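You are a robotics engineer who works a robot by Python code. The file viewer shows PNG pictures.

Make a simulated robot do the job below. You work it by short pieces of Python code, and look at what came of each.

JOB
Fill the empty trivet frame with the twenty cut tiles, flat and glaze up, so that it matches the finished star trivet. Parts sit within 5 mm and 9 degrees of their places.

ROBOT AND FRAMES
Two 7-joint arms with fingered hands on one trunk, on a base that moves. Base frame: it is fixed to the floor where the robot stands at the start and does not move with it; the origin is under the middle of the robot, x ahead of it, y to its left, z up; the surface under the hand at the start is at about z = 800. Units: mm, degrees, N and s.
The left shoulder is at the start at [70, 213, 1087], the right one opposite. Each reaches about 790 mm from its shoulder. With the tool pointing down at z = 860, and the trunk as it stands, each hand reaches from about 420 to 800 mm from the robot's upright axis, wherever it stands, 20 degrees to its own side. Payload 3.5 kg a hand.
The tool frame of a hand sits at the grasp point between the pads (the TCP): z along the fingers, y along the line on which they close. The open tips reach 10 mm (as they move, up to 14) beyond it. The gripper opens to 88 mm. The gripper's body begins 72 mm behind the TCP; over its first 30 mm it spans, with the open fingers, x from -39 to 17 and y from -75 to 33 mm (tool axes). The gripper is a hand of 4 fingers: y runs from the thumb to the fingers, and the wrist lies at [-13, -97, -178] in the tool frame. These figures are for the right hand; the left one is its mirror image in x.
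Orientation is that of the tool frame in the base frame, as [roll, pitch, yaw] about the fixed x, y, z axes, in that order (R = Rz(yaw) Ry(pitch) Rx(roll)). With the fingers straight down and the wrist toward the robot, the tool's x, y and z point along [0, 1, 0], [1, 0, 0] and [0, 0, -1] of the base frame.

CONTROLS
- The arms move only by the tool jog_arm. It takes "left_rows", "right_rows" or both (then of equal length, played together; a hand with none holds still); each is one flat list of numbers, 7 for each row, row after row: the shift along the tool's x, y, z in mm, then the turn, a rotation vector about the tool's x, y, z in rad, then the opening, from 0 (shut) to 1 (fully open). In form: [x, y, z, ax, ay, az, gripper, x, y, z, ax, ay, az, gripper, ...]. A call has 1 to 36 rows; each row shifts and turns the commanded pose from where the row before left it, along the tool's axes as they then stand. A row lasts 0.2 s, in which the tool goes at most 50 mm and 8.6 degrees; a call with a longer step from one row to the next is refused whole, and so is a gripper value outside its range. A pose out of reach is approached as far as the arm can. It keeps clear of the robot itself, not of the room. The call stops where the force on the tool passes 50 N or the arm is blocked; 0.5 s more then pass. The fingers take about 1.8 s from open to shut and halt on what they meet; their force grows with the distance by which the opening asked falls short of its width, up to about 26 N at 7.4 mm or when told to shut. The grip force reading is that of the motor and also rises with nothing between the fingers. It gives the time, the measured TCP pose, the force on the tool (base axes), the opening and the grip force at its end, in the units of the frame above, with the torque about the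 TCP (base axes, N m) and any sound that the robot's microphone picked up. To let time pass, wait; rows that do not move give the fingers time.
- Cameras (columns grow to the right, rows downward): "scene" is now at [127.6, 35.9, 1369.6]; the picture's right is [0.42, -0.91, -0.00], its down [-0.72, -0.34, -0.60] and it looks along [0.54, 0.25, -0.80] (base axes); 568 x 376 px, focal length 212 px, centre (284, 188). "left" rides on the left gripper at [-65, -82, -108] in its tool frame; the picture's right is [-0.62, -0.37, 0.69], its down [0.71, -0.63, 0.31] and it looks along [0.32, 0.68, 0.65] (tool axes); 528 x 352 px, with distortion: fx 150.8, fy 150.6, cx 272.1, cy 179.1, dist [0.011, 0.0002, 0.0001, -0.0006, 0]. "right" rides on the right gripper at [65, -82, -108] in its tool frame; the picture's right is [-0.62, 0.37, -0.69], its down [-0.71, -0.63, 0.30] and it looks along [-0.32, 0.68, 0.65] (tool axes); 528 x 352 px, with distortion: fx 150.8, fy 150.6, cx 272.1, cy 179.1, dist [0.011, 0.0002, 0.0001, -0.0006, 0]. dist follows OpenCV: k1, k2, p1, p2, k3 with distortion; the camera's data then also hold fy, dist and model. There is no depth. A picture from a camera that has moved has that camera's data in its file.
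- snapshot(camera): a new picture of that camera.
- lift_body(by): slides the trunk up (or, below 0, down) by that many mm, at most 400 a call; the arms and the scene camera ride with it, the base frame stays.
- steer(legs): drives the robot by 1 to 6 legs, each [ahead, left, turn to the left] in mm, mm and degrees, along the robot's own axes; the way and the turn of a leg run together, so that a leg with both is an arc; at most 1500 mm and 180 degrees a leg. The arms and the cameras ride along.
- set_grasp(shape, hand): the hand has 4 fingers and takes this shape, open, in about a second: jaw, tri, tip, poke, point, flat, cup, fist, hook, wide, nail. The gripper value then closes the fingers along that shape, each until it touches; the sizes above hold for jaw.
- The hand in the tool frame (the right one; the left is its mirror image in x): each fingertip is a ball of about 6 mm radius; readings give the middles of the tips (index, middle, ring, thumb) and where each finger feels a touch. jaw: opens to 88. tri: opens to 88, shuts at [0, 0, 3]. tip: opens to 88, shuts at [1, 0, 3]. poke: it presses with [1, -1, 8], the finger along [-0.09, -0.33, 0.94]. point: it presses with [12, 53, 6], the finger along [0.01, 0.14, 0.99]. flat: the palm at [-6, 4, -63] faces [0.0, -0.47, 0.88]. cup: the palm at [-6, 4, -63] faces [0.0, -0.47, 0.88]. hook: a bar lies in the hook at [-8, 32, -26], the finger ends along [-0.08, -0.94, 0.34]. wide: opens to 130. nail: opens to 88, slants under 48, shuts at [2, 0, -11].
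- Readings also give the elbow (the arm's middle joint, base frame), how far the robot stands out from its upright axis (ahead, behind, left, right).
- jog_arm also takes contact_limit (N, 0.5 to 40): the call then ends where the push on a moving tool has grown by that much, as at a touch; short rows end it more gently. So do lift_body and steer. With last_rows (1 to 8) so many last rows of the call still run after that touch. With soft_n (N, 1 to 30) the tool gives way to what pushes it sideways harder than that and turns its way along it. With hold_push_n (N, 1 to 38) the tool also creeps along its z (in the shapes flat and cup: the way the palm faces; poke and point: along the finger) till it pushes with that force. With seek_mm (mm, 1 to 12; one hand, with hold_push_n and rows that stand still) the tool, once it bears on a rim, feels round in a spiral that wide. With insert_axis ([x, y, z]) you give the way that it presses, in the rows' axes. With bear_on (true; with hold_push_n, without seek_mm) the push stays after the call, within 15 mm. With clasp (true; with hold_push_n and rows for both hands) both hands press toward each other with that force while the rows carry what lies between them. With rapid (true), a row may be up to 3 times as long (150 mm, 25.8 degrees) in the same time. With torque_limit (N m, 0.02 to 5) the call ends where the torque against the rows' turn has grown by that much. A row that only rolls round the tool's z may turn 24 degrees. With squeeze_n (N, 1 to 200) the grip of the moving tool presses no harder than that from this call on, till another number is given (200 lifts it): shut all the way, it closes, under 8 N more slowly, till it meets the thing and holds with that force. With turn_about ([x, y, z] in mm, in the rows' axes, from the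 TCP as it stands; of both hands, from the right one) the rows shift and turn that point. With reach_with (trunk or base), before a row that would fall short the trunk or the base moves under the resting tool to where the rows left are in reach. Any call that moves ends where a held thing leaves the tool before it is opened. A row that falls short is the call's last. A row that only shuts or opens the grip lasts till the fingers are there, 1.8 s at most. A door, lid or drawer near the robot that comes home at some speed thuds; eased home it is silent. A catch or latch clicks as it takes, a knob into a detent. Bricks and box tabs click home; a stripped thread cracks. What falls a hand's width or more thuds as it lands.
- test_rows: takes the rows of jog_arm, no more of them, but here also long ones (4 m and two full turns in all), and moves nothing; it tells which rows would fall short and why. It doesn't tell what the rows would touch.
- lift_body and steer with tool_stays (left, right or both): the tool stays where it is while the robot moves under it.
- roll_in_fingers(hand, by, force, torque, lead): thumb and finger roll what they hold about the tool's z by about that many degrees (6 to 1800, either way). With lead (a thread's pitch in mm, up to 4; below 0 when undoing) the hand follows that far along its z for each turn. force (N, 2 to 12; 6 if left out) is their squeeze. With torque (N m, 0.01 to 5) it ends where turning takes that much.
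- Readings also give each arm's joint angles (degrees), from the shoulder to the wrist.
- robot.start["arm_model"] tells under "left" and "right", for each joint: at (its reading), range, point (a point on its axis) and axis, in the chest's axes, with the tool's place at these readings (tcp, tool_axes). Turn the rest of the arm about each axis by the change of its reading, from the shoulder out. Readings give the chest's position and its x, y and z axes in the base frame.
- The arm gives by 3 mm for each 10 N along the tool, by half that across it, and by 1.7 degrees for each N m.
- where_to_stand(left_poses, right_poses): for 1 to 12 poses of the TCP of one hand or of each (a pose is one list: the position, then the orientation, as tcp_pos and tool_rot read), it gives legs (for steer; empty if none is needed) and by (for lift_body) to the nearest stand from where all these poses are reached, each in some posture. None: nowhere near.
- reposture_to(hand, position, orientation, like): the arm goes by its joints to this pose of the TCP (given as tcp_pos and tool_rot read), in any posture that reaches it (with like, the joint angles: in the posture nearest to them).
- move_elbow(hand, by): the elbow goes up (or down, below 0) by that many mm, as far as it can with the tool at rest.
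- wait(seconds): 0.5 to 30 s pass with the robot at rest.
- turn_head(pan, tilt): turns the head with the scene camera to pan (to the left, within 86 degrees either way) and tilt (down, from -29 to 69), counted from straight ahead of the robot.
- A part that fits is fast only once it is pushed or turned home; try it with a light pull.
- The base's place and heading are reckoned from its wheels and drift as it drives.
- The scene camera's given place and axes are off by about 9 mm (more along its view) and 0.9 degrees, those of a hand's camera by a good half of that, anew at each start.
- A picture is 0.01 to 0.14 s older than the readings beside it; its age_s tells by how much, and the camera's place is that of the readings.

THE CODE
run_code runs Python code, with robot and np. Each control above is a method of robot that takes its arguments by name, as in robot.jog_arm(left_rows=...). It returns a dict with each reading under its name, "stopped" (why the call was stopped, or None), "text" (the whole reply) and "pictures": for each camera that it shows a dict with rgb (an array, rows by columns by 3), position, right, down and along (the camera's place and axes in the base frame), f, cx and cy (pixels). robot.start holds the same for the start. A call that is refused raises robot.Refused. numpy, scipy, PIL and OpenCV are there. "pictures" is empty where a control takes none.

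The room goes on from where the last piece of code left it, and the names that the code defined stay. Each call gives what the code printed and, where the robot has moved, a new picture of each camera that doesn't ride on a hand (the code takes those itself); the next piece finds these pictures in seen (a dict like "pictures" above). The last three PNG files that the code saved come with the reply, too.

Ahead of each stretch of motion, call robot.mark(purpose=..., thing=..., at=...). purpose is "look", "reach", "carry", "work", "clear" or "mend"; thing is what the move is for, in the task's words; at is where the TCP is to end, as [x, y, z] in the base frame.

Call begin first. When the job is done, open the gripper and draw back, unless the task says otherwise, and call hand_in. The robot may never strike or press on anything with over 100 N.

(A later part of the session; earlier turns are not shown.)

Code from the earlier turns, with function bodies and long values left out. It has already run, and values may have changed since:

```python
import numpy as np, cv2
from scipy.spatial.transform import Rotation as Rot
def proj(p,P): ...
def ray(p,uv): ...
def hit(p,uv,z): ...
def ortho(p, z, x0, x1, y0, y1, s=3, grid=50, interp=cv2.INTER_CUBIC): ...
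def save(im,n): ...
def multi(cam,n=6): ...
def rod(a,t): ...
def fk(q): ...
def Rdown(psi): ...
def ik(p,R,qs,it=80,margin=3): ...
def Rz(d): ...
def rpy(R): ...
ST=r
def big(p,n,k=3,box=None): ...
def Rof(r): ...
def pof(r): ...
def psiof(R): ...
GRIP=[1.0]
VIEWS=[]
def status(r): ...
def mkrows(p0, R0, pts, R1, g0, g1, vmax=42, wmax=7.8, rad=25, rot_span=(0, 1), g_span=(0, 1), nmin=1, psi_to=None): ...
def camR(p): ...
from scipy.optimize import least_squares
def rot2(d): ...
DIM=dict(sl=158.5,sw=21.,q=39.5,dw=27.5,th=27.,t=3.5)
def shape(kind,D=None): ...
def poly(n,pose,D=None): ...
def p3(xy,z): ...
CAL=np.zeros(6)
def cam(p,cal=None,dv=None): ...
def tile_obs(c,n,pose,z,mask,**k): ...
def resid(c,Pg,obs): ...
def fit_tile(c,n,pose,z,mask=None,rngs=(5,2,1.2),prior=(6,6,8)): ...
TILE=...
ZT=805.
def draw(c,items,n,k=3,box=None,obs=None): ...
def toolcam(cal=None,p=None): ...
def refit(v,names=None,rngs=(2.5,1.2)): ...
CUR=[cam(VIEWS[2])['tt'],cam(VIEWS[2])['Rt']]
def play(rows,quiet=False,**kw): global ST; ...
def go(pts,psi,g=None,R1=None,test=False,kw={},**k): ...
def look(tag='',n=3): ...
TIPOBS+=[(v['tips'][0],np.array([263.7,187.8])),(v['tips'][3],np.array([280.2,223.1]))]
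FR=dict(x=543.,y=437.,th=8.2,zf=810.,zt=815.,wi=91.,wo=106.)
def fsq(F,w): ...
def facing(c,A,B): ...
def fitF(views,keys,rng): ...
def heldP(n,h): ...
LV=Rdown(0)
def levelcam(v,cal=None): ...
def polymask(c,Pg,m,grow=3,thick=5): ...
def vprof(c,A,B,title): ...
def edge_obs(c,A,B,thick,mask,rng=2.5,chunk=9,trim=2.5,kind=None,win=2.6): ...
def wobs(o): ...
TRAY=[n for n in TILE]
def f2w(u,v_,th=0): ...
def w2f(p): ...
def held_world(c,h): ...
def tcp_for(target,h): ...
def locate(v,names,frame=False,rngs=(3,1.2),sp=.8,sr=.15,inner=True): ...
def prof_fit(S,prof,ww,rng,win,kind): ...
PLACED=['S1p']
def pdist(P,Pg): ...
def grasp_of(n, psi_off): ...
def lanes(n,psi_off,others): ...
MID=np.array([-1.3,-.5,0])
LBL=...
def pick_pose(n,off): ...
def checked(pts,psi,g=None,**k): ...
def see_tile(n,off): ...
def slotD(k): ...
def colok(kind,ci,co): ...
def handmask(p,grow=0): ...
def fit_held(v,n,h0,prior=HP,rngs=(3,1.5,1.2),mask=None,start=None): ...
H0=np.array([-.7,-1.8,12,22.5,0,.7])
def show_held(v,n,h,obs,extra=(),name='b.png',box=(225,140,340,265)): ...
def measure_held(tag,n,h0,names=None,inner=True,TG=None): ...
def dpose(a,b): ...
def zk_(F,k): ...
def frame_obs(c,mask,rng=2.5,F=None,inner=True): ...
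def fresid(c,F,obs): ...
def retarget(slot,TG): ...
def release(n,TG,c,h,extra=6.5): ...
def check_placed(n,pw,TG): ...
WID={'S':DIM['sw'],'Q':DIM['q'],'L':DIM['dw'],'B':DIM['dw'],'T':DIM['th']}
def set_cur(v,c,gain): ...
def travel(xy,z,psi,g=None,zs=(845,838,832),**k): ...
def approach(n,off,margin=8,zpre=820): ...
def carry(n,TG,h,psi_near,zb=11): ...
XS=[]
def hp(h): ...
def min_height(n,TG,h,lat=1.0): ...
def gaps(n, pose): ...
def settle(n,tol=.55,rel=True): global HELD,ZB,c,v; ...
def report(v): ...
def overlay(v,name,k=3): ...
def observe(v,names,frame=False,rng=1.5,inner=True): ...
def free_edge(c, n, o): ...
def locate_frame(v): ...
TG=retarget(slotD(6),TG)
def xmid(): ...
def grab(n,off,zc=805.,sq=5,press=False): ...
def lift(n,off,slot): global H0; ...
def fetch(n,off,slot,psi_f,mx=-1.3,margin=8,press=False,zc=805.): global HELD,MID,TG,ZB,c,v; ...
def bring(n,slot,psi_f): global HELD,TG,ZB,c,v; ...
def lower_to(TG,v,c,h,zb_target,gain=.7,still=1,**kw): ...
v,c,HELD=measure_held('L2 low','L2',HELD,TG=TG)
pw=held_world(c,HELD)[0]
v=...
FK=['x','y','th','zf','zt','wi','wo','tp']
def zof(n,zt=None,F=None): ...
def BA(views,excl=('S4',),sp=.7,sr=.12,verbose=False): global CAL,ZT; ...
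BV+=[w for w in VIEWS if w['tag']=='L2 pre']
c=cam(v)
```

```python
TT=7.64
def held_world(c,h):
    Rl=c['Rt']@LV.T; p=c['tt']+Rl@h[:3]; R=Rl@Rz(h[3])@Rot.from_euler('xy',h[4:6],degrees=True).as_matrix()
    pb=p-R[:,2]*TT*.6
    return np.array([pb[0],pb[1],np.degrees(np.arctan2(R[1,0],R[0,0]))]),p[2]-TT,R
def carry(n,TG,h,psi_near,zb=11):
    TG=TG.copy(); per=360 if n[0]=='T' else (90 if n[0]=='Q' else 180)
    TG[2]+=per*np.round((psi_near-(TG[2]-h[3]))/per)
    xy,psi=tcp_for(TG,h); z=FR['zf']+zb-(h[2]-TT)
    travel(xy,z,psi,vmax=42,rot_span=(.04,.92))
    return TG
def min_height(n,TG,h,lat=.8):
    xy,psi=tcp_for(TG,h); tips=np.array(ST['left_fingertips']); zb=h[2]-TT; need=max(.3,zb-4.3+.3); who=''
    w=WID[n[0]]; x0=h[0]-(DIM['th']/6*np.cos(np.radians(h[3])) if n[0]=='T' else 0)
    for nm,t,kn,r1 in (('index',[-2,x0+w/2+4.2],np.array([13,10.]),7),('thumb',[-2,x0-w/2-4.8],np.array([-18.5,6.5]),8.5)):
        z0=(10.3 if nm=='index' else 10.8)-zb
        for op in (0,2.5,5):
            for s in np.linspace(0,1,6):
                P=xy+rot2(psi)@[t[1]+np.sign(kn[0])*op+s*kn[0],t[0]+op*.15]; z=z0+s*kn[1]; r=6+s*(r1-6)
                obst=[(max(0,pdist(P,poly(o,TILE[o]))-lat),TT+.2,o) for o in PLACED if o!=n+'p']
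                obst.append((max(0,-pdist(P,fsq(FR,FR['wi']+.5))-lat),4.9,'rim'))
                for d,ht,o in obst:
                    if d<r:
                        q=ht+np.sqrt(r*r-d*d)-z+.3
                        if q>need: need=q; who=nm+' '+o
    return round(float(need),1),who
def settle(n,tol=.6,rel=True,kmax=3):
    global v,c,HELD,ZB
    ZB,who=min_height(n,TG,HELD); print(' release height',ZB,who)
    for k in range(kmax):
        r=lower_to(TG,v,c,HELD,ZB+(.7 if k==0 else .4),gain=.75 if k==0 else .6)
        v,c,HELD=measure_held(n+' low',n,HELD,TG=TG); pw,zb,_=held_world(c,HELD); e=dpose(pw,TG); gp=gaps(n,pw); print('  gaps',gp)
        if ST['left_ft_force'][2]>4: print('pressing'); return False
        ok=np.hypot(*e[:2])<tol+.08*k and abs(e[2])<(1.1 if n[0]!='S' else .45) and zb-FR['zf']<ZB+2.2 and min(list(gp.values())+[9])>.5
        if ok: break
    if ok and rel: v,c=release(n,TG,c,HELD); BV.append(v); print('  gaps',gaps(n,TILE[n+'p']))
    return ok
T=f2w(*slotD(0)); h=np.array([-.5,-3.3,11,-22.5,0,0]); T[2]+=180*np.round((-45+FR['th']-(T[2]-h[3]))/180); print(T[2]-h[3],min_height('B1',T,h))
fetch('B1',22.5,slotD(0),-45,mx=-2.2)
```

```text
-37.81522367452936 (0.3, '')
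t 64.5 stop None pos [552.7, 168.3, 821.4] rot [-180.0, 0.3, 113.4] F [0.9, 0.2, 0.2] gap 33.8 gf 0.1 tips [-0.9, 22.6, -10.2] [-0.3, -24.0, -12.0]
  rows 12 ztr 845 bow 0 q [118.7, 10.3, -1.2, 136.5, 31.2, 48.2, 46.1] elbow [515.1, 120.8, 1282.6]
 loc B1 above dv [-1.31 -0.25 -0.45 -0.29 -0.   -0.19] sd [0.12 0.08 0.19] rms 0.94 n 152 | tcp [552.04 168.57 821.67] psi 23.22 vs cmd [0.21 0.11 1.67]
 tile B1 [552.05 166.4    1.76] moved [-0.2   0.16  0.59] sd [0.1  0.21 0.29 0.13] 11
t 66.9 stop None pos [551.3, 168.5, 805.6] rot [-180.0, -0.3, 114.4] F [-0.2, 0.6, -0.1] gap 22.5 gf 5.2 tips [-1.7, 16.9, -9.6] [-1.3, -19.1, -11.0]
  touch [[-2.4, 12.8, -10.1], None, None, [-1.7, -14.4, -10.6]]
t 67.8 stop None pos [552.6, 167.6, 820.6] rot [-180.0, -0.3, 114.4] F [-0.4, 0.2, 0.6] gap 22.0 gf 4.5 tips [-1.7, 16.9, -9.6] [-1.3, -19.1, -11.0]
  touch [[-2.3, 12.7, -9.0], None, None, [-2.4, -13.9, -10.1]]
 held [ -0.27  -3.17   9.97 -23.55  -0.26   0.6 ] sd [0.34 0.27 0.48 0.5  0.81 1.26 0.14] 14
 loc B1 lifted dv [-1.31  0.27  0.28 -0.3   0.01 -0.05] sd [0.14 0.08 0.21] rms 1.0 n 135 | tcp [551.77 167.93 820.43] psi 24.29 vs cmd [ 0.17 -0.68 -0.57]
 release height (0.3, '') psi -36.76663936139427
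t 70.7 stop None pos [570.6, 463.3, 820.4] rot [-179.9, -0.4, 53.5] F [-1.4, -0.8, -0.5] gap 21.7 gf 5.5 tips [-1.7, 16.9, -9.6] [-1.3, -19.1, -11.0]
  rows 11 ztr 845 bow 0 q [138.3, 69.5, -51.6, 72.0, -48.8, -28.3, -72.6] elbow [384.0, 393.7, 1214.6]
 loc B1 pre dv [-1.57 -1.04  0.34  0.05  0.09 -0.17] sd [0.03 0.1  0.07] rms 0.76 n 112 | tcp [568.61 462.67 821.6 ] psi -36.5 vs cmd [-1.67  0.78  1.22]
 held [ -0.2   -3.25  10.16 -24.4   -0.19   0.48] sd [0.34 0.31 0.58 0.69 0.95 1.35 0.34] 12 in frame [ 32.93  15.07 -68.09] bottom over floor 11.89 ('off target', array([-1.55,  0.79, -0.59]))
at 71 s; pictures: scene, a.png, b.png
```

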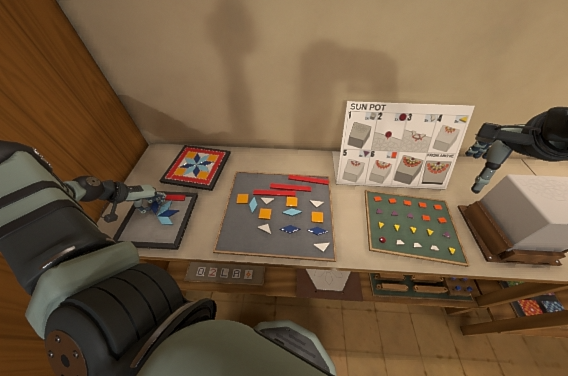

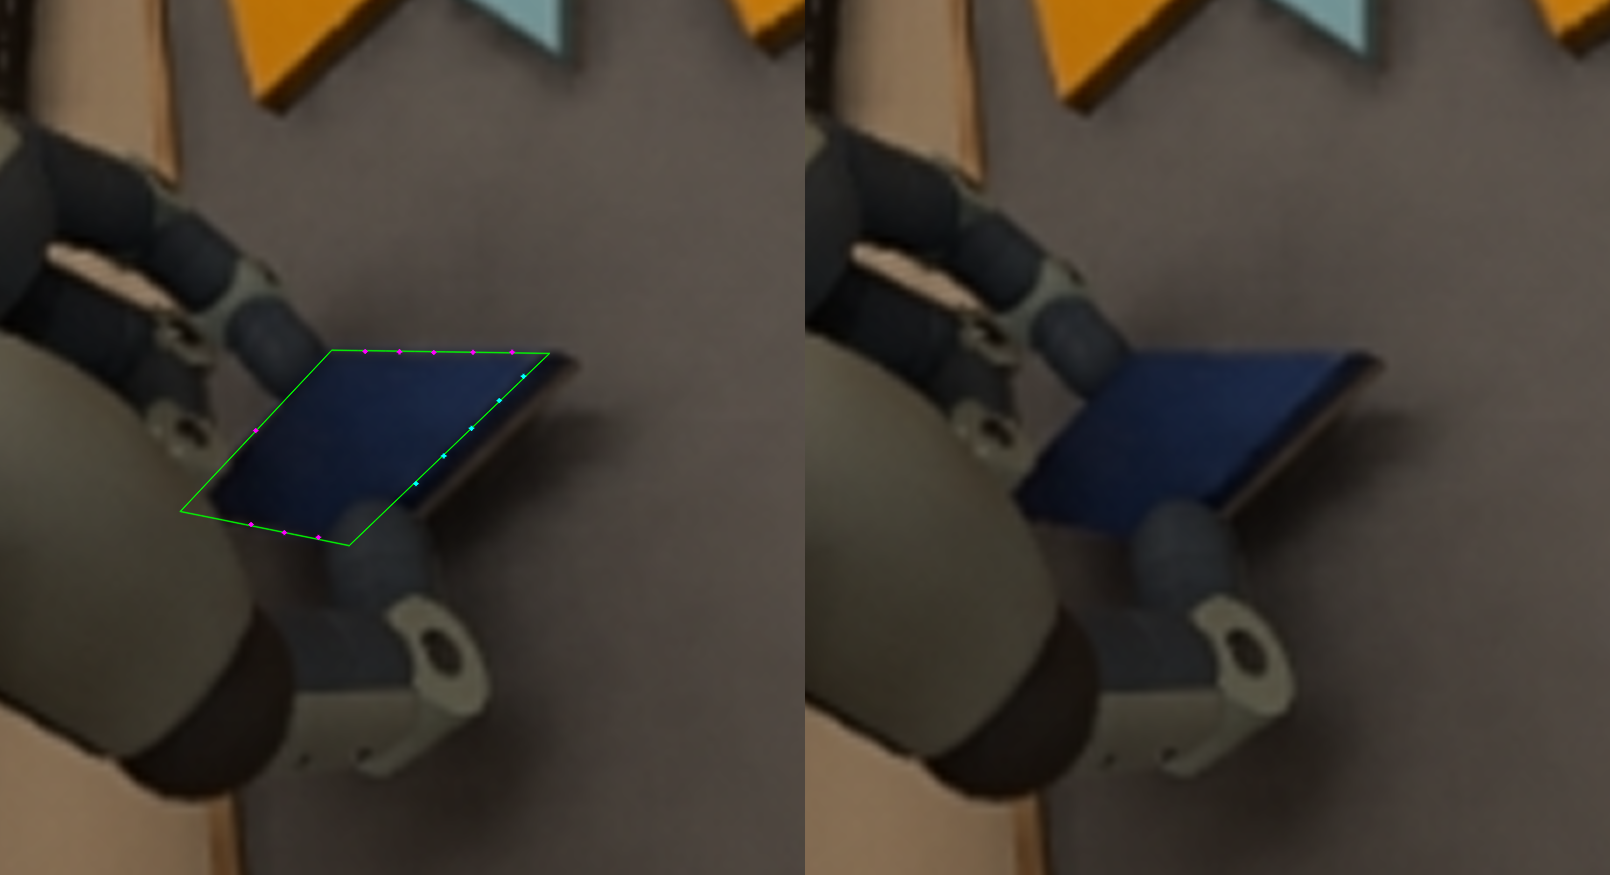

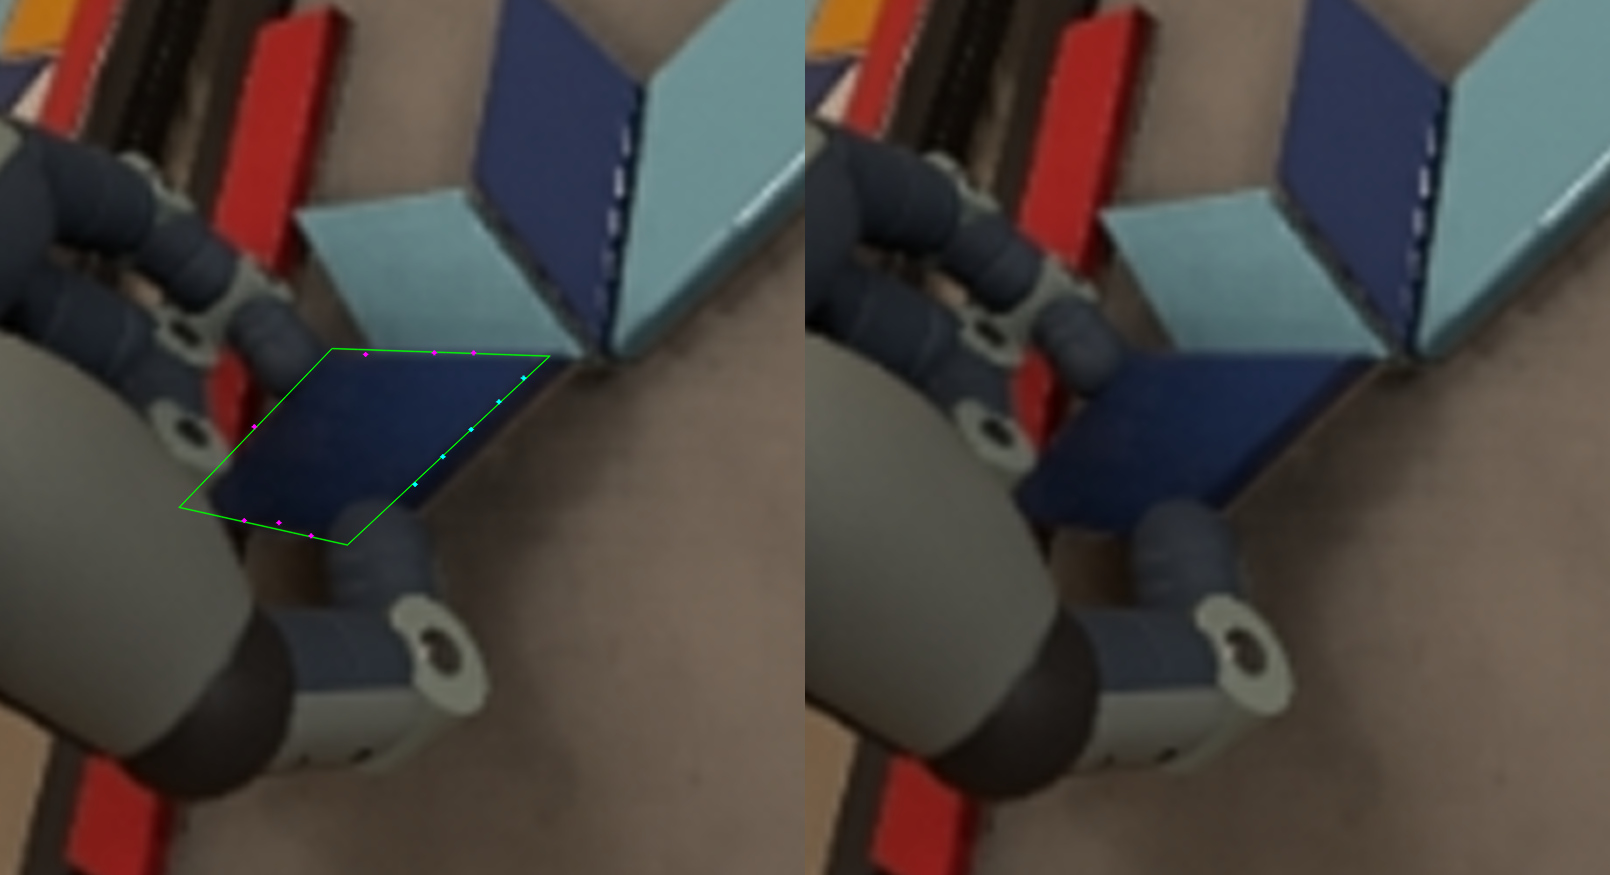

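```python
_ck=colok
def colok(kind,ci,co):
    if kind=='B' and ci[2]>ci[0]+6 and ci[2]>ci[1]+3 and ci[1]<co[1]-20: return True
    return _ck(kind,ci,co)
def measure_held(tag,n,h0,TG=None,prior=(.25,.3,.35,.6,.6,.6)):
    v=look(tag); h0=np.array(h0,float)
    h,obs,sd=fit_held(v,n,h0,prior=prior,rngs=(2.5,1.3))
    v['mask']=polymask(levelcam(v),heldP(n,h),handmask(v),grow=1,thick=7); v['hobs']=obs; v['h']=h
    c=locate_frame(v); pw,zb,Rw=held_world(c,h)
    print(' held',h.round(2),'chg',(h-h0)[:4].round(2),'rms',None if sd is None else sd[-1].round(2),len(obs),'in frame',w2f(pw).round(2),'bottom over floor',round(zb-FR['zf'],2),'' if TG is None else ('off target',dpose(pw,TG).round(2)))
    show_held(v,n,h,obs,box=(225,140,340,265) if n[0]!='S' else (215,110,360,280)); CUR[:]=[c['tt'],c['Rt']]
    return v,c,h
HELD=[w for w in VIEWS if w['tag']=='B1 lifted'][0]['h']
h,obs,sd=fit_held(v,'B',HELD,prior=(.25,.3,.35,.6,.6,.6),rngs=(2.5,1.3)); print(h.round(2),sd.round(2),len(obs)); HELD=h
BV.append(v); BA(BV); c=cam(v); TG=retarget(slotD(0),TG); print(gaps('B1',TG))
settle('B1')
```

```text
[ -0.17  -3.16   9.91 -23.94  -0.13   0.63] [0.19 0.17 0.28 0.38 0.54 0.58 0.25] 14
BA it 3 rms 0.5 cal [-0.86 -3.58 -6.9   0.01  0.5  -0.33] z 815.84 FR [535.8  441.03   7.09 812.27 816.99  91.   107.01   7.4 ] [0.34 0.34 0.11 0.6  0.6  0.12 0.15 0.13]
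[('S1p', [80.33, 10.04, -0.04]), ('L1p', [35.23, -13.96, 68.22]), ('B2p', [14.5, -33.7, 22.35]), ('L2p', [-13.92, -34.16, -22.77])]
{'S1p': 3.3, 'L1p': 1.4, 'B2p': 2.3, 'L2p': 2.8}
 release height 0.3 
t 72.0 stop None pos [570.7, 463.2, 811.2] rot [179.8, -0.1, 53.5] F [0.7, -0.5, -0.7] gap 21.7 gf 4.8 tips [-1.7, 16.9, -9.6] [-1.3, -19.1, -11.0]
 loc B1 low dv [-0.17 -0.98 -0.23 -0.03  0.01 -0.05] sd [0.03 0.08 0.06] rms 0.52 n 111 | tcp [569.61 462.53 811.39] psi -36.48 vs cmd [-0.71  0.61  0.37]
 held [ -0.2   -5.99   9.79 -23.47  -0.09   0.3 ] chg [-0.03 -2.83 -0.12  0.47] rms 0.4 13 in frame [ 31.9   12.97 -67.03] bottom over floor 1.26 ('off target', array([-2.59, -1.31,  0.47]))
  gaps {'L1p': 0.2, 'B2p': 0.7, 'L2p': 1.2}
t 72.8 stop None pos [573.0, 466.2, 811.0] rot [179.9, 0.0, 53.1] F [0.8, 0.6, -0.6] gap 21.7 gf 5.1 tips [-1.7, 16.9, -9.6] [-1.3, -19.1, -11.0]
 loc B1 low dv [-1.19 -0.23 -1.19  0.01  0.11 -0.01] sd [0.03 0.08 0.06] rms 0.5 n 107 | tcp [571.96 465.06 811.17] psi -36.96 vs cmd [-0.09  0.94  0.34]
 held [ -0.38  -3.63   9.78 -23.5   -0.12   0.42] chg [-0.18  2.36 -0.01 -0.04] rms 0.15 14 in frame [ 36.02  17.08 -67.55] bottom over floor 1.04 ('off target', array([ 1.54,  2.79, -0.05]))
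  gaps {'S1p': 1.7, 'L1p': 4.2}
t 73.3 stop None pos [571.8, 463.1, 809.7] rot [179.9, 0.0, 53.1] F [-0.7, -0.1, -0.4] gap 21.7 gf 5.0 tips [-1.7, 16.9, -9.6] [-1.3, -19.1, -11.0]
 loc B1 low dv [-1.08 -0.23  0.66 -0.03 -0.08 -0.08] sd [0.03 0.08 0.06] rms 0.48 n 109 | tcp [570.77 462.48 810.83] psi -36.94 vs cmd [-0.    0.37  0.01]
 held [ -0.32  -5.98   9.79 -23.28   0.04   0.13] chg [ 0.06 -2.35  0.01  0.23] rms 0.33 13 in frame [ 32.96  12.91 -67.3 ] bottom over floor 0.72 ('off target', array([-1.52, -1.38,  0.2 ]))
  gaps {'S1p': 4.9, 'L1p': 0.1, 'B2p': 0.7, 'L2p': 1.3}
at 73 s; pictures: scene, b.png
```

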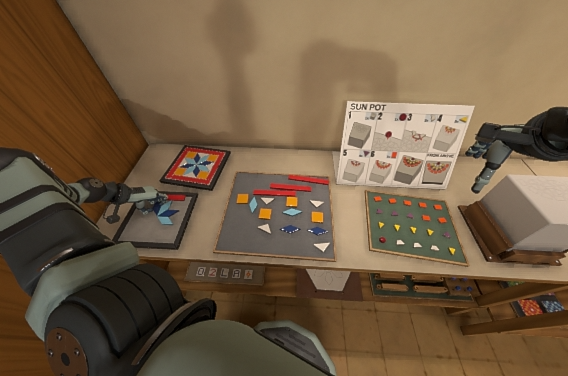

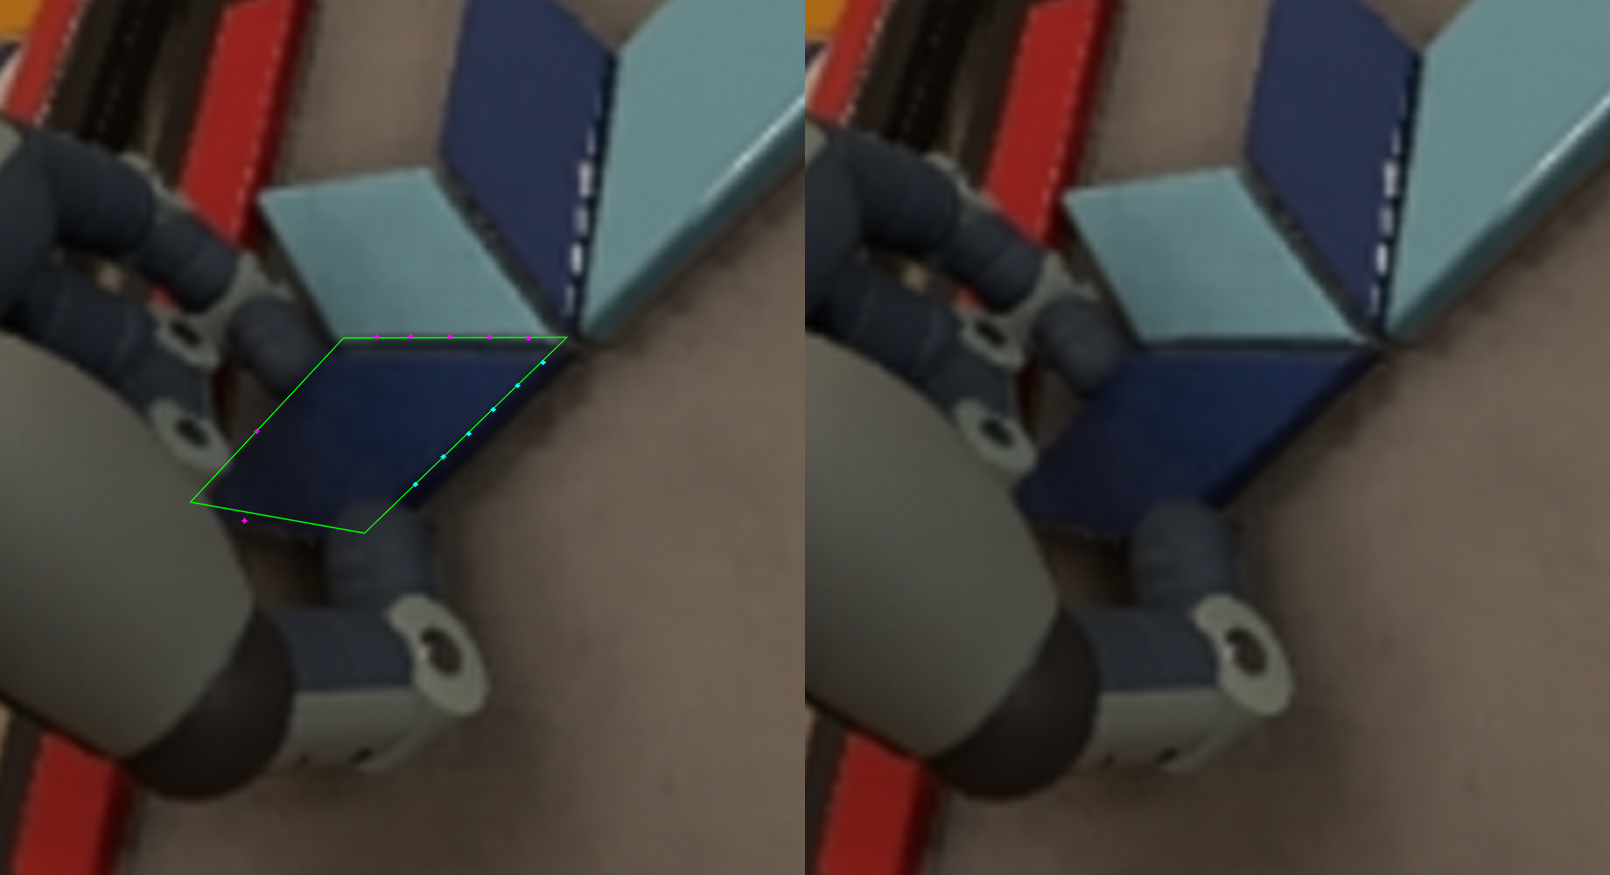

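```python
HELD=np.array([-.2,-3.2,9.9,-23.7,-.1,.5])
pw,zb,_=held_world(c,HELD); print(w2f(pw).round(2),dpose(pw,TG).round(2),zb-FR['zf'],gaps('B1',pw))
def measure_held(tag,n,h0,TG=None,prior=(.25,.3,.35,.6,.6,.6),fixed=False):
    v=look(tag); h0=np.array(h0,float)
    h,obs,sd=fit_held(v,n,h0,prior=prior,rngs=(1.,) if fixed else (2.,1.2)); chg=(h-h0)[:4]
    if fixed and len(obs)>=6 and abs(chg[:3]).max()<.5 and abs(chg[3])<.9: h=h0+(h-h0)*.3
    elif fixed: h=h0; v['doubt']=True
    elif abs(chg[:3]).max()>.9 or abs(chg[3])>1.6 or len(obs)<6: v['doubt']=True
    v['mask']=polymask(levelcam(v),heldP(n,h),handmask(v),grow=1,thick=7); v['hobs']=obs; v['h']=h
    c=locate_frame(v); pw,zb,Rw=held_world(c,h)
    print(' held',h.round(2),'chg',chg.round(2),'DOUBT' if v.get('doubt') else '','rms',None if sd is None else sd[-1].round(2),len(obs),'in frame',w2f(pw).round(2),'bottom over floor',round(zb-FR['zf'],2),'' if TG is None else ('off target',dpose(pw,TG).round(2)))
    show_held(v,n,h,obs,box=(225,140,340,265) if n[0]!='S' else (215,110,360,280)); CUR[:]=[c['tt'],c['Rt']]
    return v,c,h
def settle(n,tol=.65,rel=True,kmax=2,force=False):
    global v,c,HELD,ZB
    if v.get('doubt') and not force: print('doubt: stop'); return False
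    ZB,who=min_height(n,TG,HELD); print(' release height',ZB,who)
    for k in range(kmax):
        r=lower_to(TG,v,c,HELD,ZB+(.7 if k==0 else .4),gain=.7 if k==0 else .6)
        v,c,HELD=measure_held(n+' low',n,HELD,TG=TG,fixed=True); pw,zb,_=held_world(c,HELD); e=dpose(pw,TG); gp=gaps(n,pw); print('  gaps',gp)
        if ST['left_ft_force'][2]>4 or v.get('doubt'): print('pressing or doubt: stop'); return False
        ok=np.hypot(*e[:2])<tol+.1*k and abs(e[2])<(1.1 if n[0]!='S' else .45) and zb-FR['zf']<ZB+2.2 and min(list(gp.values())+[9])>.5
        if ok: break
    if ok and rel: v,c=release(n,TG,c,HELD); BV.append(v); print('  gaps',gaps(n,TILE[n+'p']))
    return ok
def check_placed(n,pw,TG):
    v=look(n+' released'); m=n+'p'
    if m in PLACED: PLACED.remove(m)
    v['mask']=polymask(cam(v),p3(poly(n,pw),zof(m)),handmask(v),grow=2,thick=7)
    c=locate_frame(v); CUR[:]=[c['tt'],c['Rt']]
    TILE[m]=pw.copy(); PLACED.append(m); hm=handmask(v); pose=pw.copy(); sd=None
    for rg in (2,1.1):
        TILE[m]=pose; Pg=p3(poly(n,pose),zof(m)); obs=[]; allo=[]
        for i in range(len(Pg)):
            for o in edge_obs(c,Pg[i],Pg[(i+1)%len(Pg)],DIM['t'],hm,rng=rg,kind=n[0],chunk=6):
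                o.update(e=i,name=m); allo.append(o)
                if free_edge(c,m,o): obs.append(o)
        if len(obs)>=3:
            w=np.array([wobs(o) for o in obs])*.7
            s=least_squares(lambda x:np.r_[resid(c,p3(poly(n,x),zof(m)),obs)*w,(x-pw)/[.5,.5,1.]],pose,loss='soft_l1',f_scale=1.5); pose=s.x
            sd=np.r_[np.sqrt(np.diag(np.linalg.inv(s.jac.T@s.jac))),np.std(resid(c,p3(poly(n,pose),zof(m)),obs))]
    TILE[m]=pose
    print(' placed',m,w2f(pose).round(2),'off target',dpose(pose,TG).round(2),'vs held',dpose(pose,pw).round(2),'sd',None if sd is None else sd.round(2),len(obs))
    box=(225,140,340,265) if n[0]!='S' else (215,110,360,280)
    a=draw(c,[p3(poly(m,pose),zof(m))],None,7,box,obs); b=draw(c,[],None,7,box); save(np.hstack([a,b]),'c.png')
    if obs: v['fits'][m]=(None,obs)
    return v,c
```

```text
[ 34.96  14.84 -67.73] [ 0.47  0.56 -0.23] 0.8246511763236413 {'S1p': 2.8, 'L1p': 1.9, 'B2p': 3.0, 'L2p': 3.5}
at 73 s; pictures: none, as the robot has not moved
```

```python
v,c=release('B1',TG,c,HELD); BV.append(v); print(gaps('B1',TILE['B1p']))
print(lanes('L4',-157.5,TRAY))
TILE['L4'][2]-=180
for w in BV:
    if 'L4' in w['fits']:
        for o in w['fits']['L4'][1]: o['e']=(o['e']+2)%4
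fetch('L4',22.5,slotD(1),0,mx=-2.2)
```

```text
t 74.9 stop None pos [571.4, 462.6, 809.6] rot [179.9, 0.0, 53.1] F [0.4, -0.1, 0.2] gap 32.5 gf 0.1 tips [-1.9, 23.2, -10.1] [-1.4, -24.6, -10.8]
 loc B1 released dv [-1.02 -0.35  0.72 -0.02 -0.1  -0.07] sd [0.03 0.08 0.06] rms 0.48 n 107 | tcp [570.34 461.87 810.8 ] psi -36.95 vs cmd [-0.43 -0.6  -0.03]
 placed B1p [ 34.59  14.61 -67.12] off target [0.1  0.32 0.38] vs held [-0.37 -0.23  0.6 ] sd [0.37 0.28 0.69 0.26] 10
{'S1p': 3.3, 'L1p': 1.8, 'B2p': 2.5, 'L2p': 2.9}
(np.float64(-58.3), [(26, 'T1'), (45, '')])
t 77.8 stop None pos [644.6, 131.8, 820.2] rot [-179.8, 0.3, 31.7] F [-0.1, -0.5, 0.0] gap 35.0 gf 0.0 tips [-0.8, 22.6, -11.4] [-1.4, -24.6, -10.8]
  rows 11 ztr 845 bow 0 q [120.1, 31.6, -16.3, 102.9, -35.6, -2.9, -73.1] elbow [504.9, 232.2, 1265.4]
 loc L4 above dv [ 0.18  1.38 -0.21 -0.04 -0.05  0.2 ] sd [0.12 0.09 0.14] rms 0.72 n 97 | tcp [644.23 131.7  820.88] psi -58.13 vs cmd [ 0.06 -0.99  0.88]
 tile L4 [642.13 132.06 -80.48] moved [0.1  0.1  0.36] sd [0.21 0.12 0.36 0.1 ] 9
t 80.2 stop None pos [646.8, 133.0, 806.1] rot [179.8, -0.1, 32.1] F [0.2, 0.7, -0.6] gap 21.3 gf 4.5 tips [-1.3, 16.3, -9.9] [-0.9, -19.1, -11.7]
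  touch [[-2.6, 12.5, -8.7], None, None, [-0.9, -14.0, -11.8]]
t 81.0 stop None pos [645.1, 134.1, 820.0] rot [179.8, -0.1, 32.1] F [-0.1, -0.6, 0.0] gap 20.9 gf 4.9 tips [-1.3, 16.3, -9.9] [-0.9, -19.1, -11.7]
  touch [[-1.2, 13.3, -8.9], None, None, [-0.8, -14.0, -10.7]]
 held [ -0.19  -4.01  10.55 -23.93  -0.01   1.87] sd [0.34 0.28 0.66 0.55 1.09 1.52 0.17] 13
 loc L4 lifted dv [-0.45  0.07  0.07 -0.04 -0.02 -0.14] sd [0.13 0.11 0.15] rms 0.71 n 86 | tcp [644.68 133.19 820.51] psi -57.94 vs cmd [ 0.42  0.38 -0.49]
 release height (0.3, '') psi 8.524219684298163
t 83.9 stop None pos [547.6, 482.3, 819.5] rot [-179.9, 0.0, 98.2] F [0.0, 0.5, -0.8] gap 20.9 gf 4.9 tips [-1.3, 16.3, -9.9] [-0.9, -19.1, -11.7]
  rows 12 ztr 845 bow 0 q [144.8, 61.0, -61.8, 95.0, -37.7, 6.8, -46.6] elbow [392.6, 377.5, 1259.8]
 loc L4 pre dv [-0.9   0.76 -0.67  0.06 -0.01 -0.08] sd [0.05 0.06 0.06] rms 0.48 n 118 | tcp [546.6  481.6  819.22] psi 8.33 vs cmd [ 1.06  0.65 -0.64]
 held [ -0.43  -4.02  10.36 -23.83   0.24   1.74] chg [-0.23 -0.01 -0.19  0.11]  rms 0.14 15 in frame [ 15.29  34.97 -22.59] bottom over floor 9.67 ('off target', array([ 1.  ,  0.48, -0.09]))
at 84 s; pictures: scene, c.png, a.png, b.png
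```

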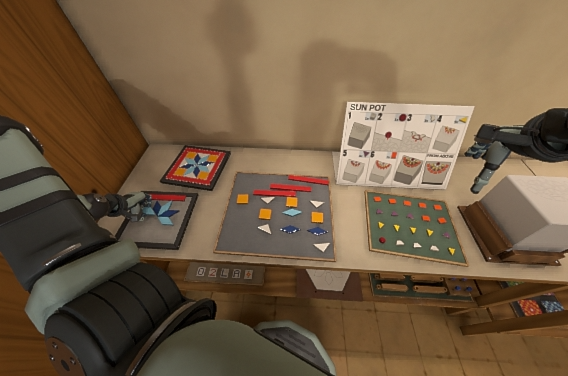

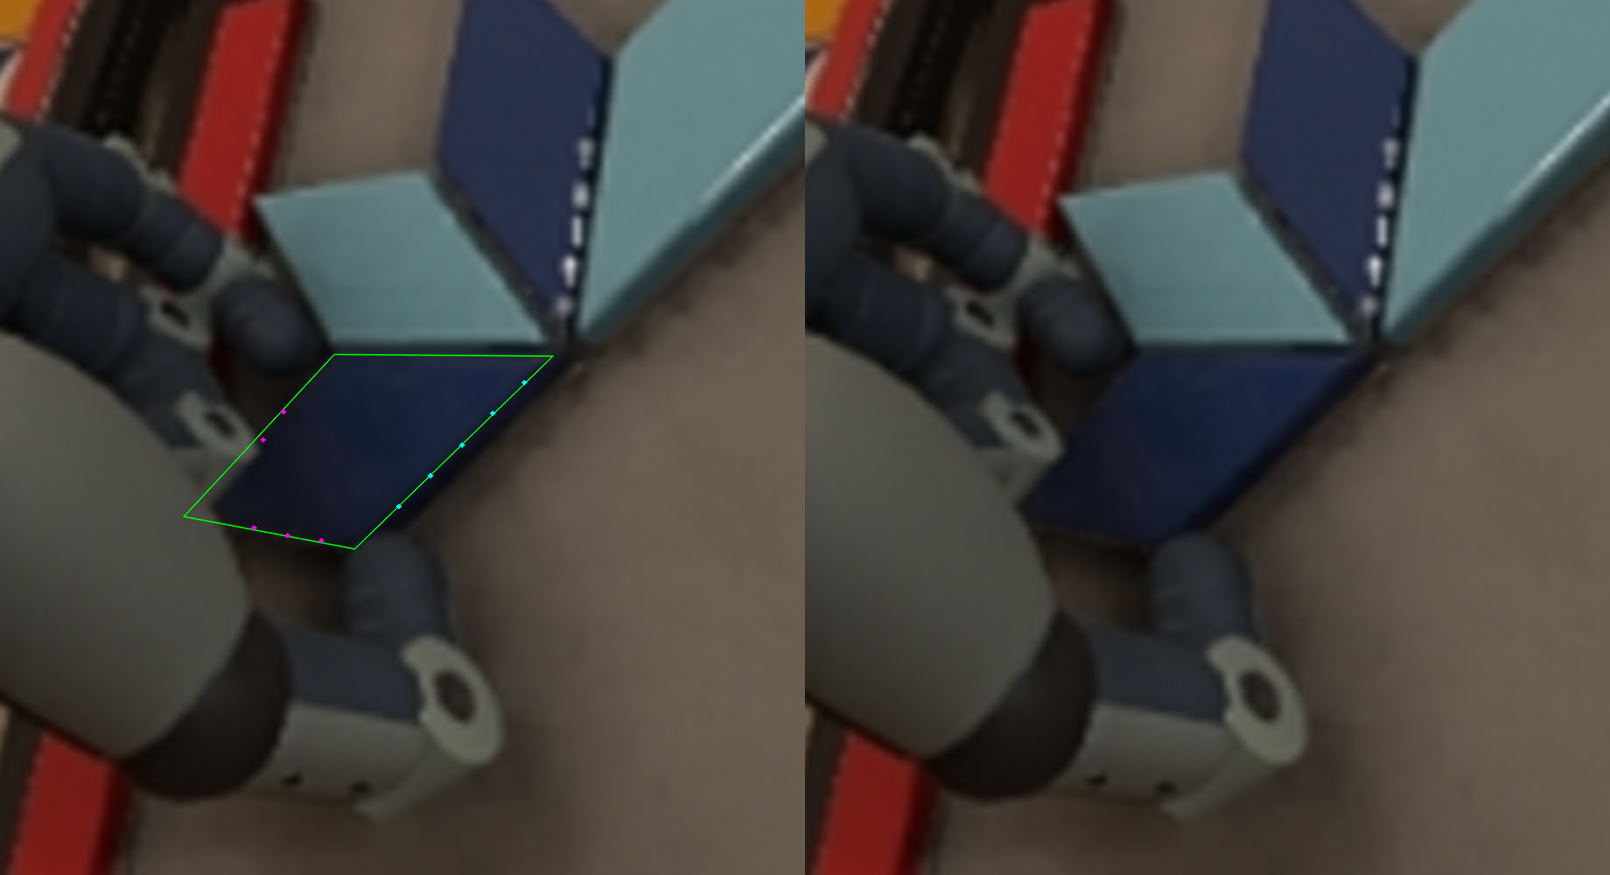

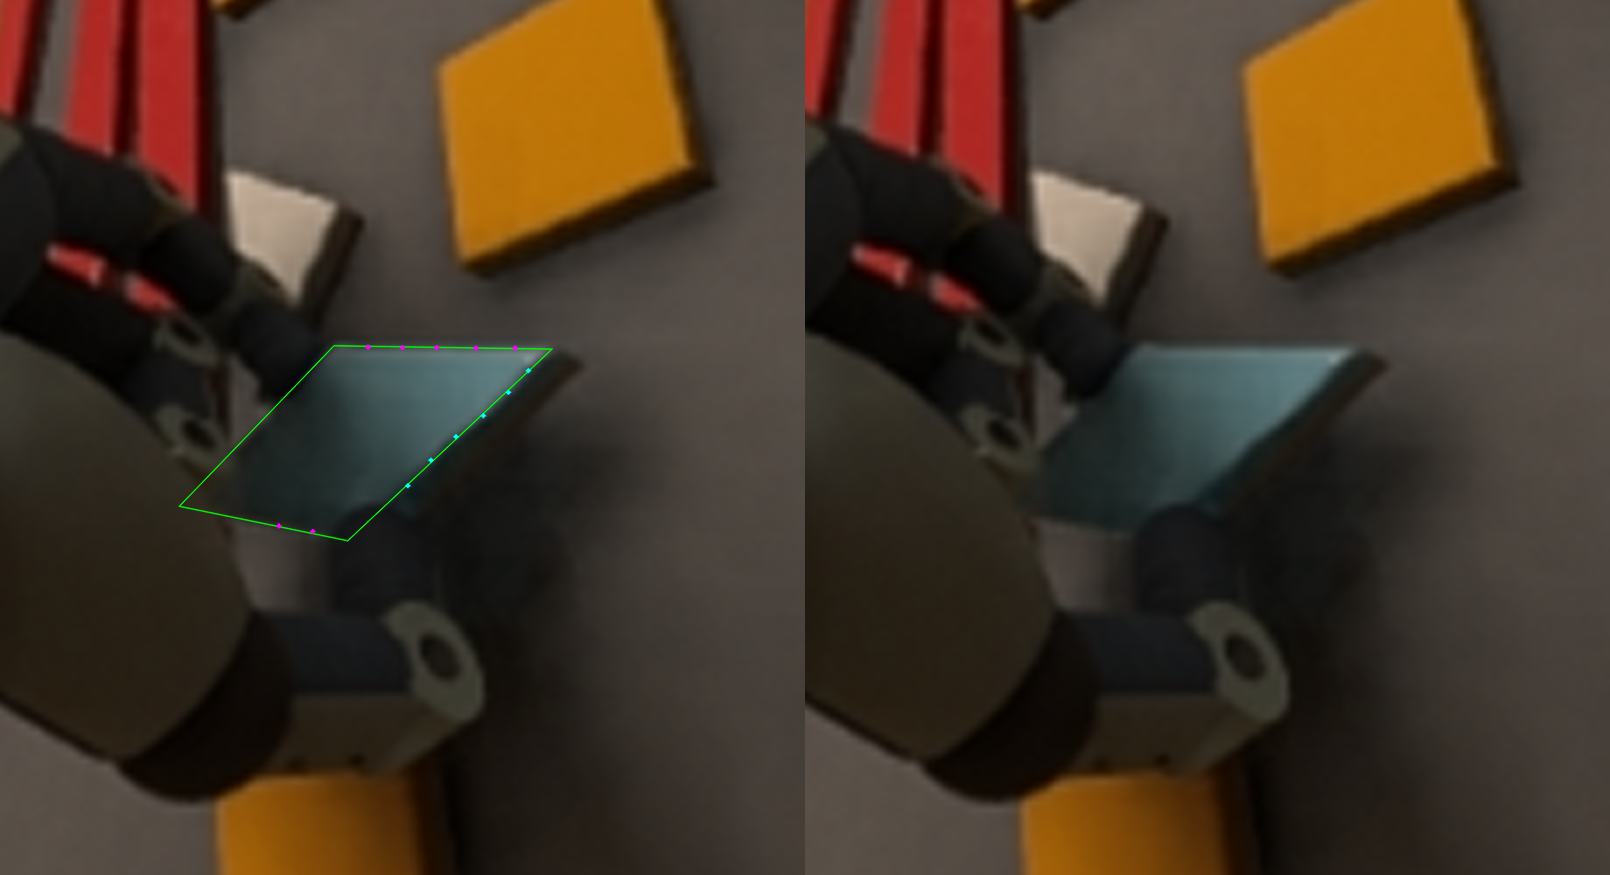

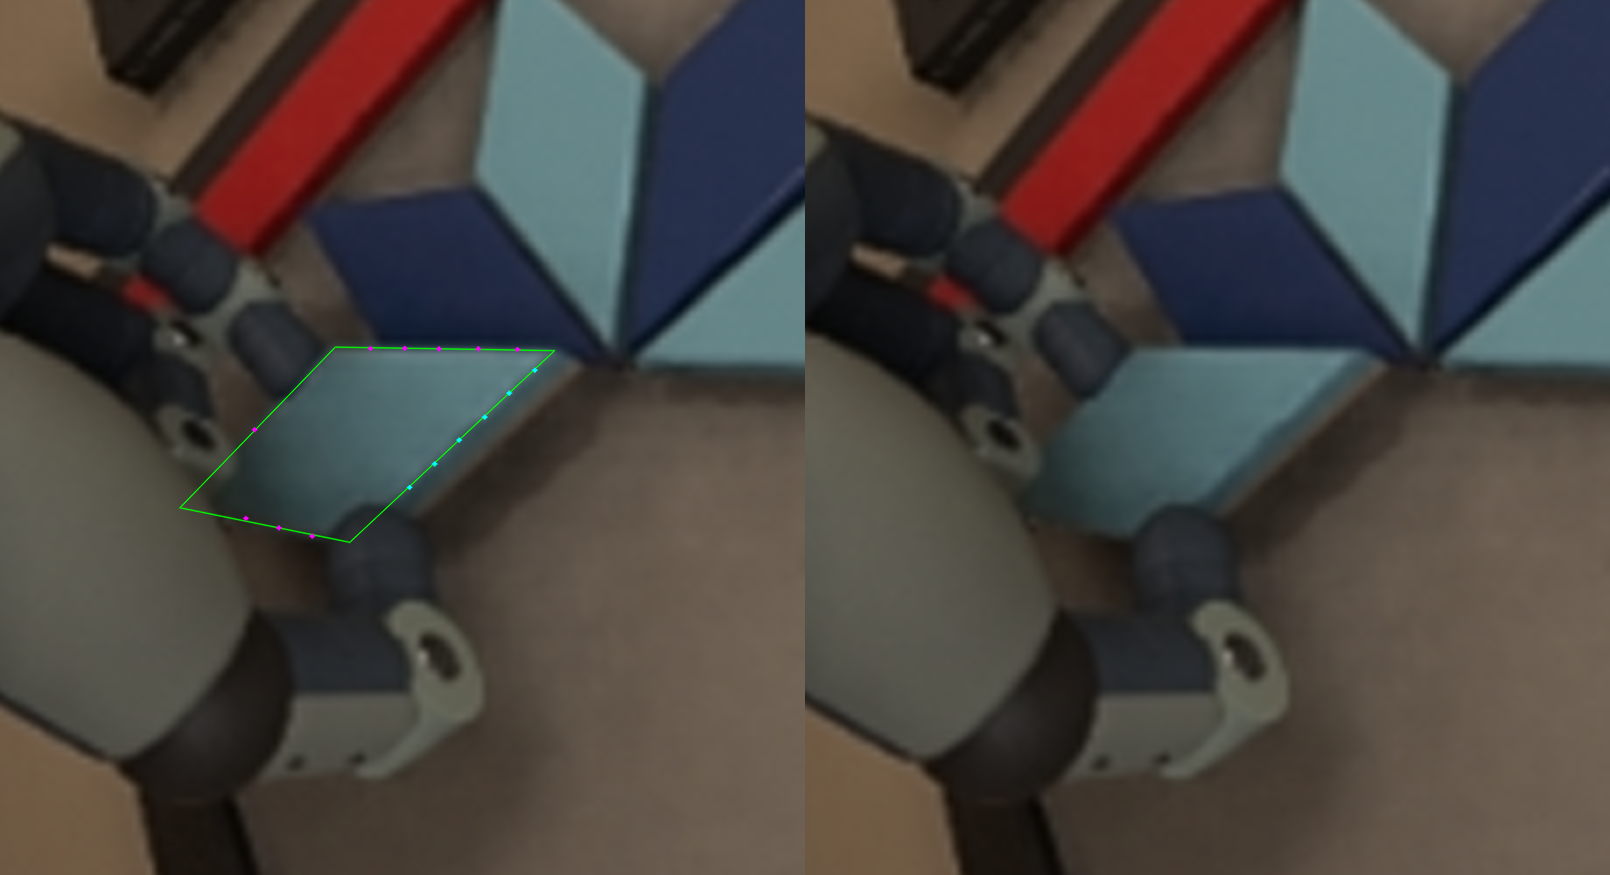

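```python
BV.append(v)
if settle('L4'):
    fetch('B3',22.5,slotD(2),45,mx=-1.4)
```

```text
release height 0.3 
t 84.9 stop None pos [547.6, 481.4, 811.2] rot [-179.9, -0.1, 98.2] F [-0.8, 0.2, 0.3] gap 20.9 gf 4.9 tips [-1.3, 16.3, -9.9] [-0.9, -19.1, -11.7]
 loc L4 low dv [ 0.09  0.58  0.87  0.02  0.09 -0.01] sd [0.05 0.06 0.06] rms 0.46 n 117 | tcp [546.82 480.98 811.46] psi 8.26 vs cmd [ 1.17 -0.02  0.91]
 held [ -0.46  -3.98  10.4  -23.75   0.34   1.7 ] chg [-0.1   0.13  0.14  0.26]  rms 0.06 15 in frame [ 15.4   34.36 -22.58] bottom over floor 1.95 ('off target', array([ 1.11, -0.13, -0.08]))
  gaps {'L1p': 3.0, 'B2p': 2.9, 'L2p': 2.3, 'B1p': 0.7}
t 85.4 stop None pos [546.5, 480.9, 809.7] rot [179.6, -0.1, 98.3] F [0.3, -0.3, -0.5] gap 20.9 gf 5.1 tips [-1.3, 16.3, -9.9] [-0.9, -19.1, -11.7]
 loc L4 low dv [-0.76 -0.24  0.51  0.09  0.08 -0.07] sd [0.05 0.06 0.06] rms 0.44 n 115 | tcp [545.96 479.81 810.32] psi 8.31 vs cmd [ 0.26 -1.16  0.11]
 held [ -0.48  -3.97  10.45 -23.68   0.44   1.64] chg [-0.07  0.03  0.16  0.24]  rms 0.07 15 in frame [ 14.33  33.32 -22.46] bottom over floor 0.86 ('off target', array([ 0.05, -1.16,  0.04]))
  gaps {'L1p': 2.6, 'B2p': 1.8, 'L2p': 1.4, 'B1p': 0.7}
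at 85 s; pictures: scene, b.png
```

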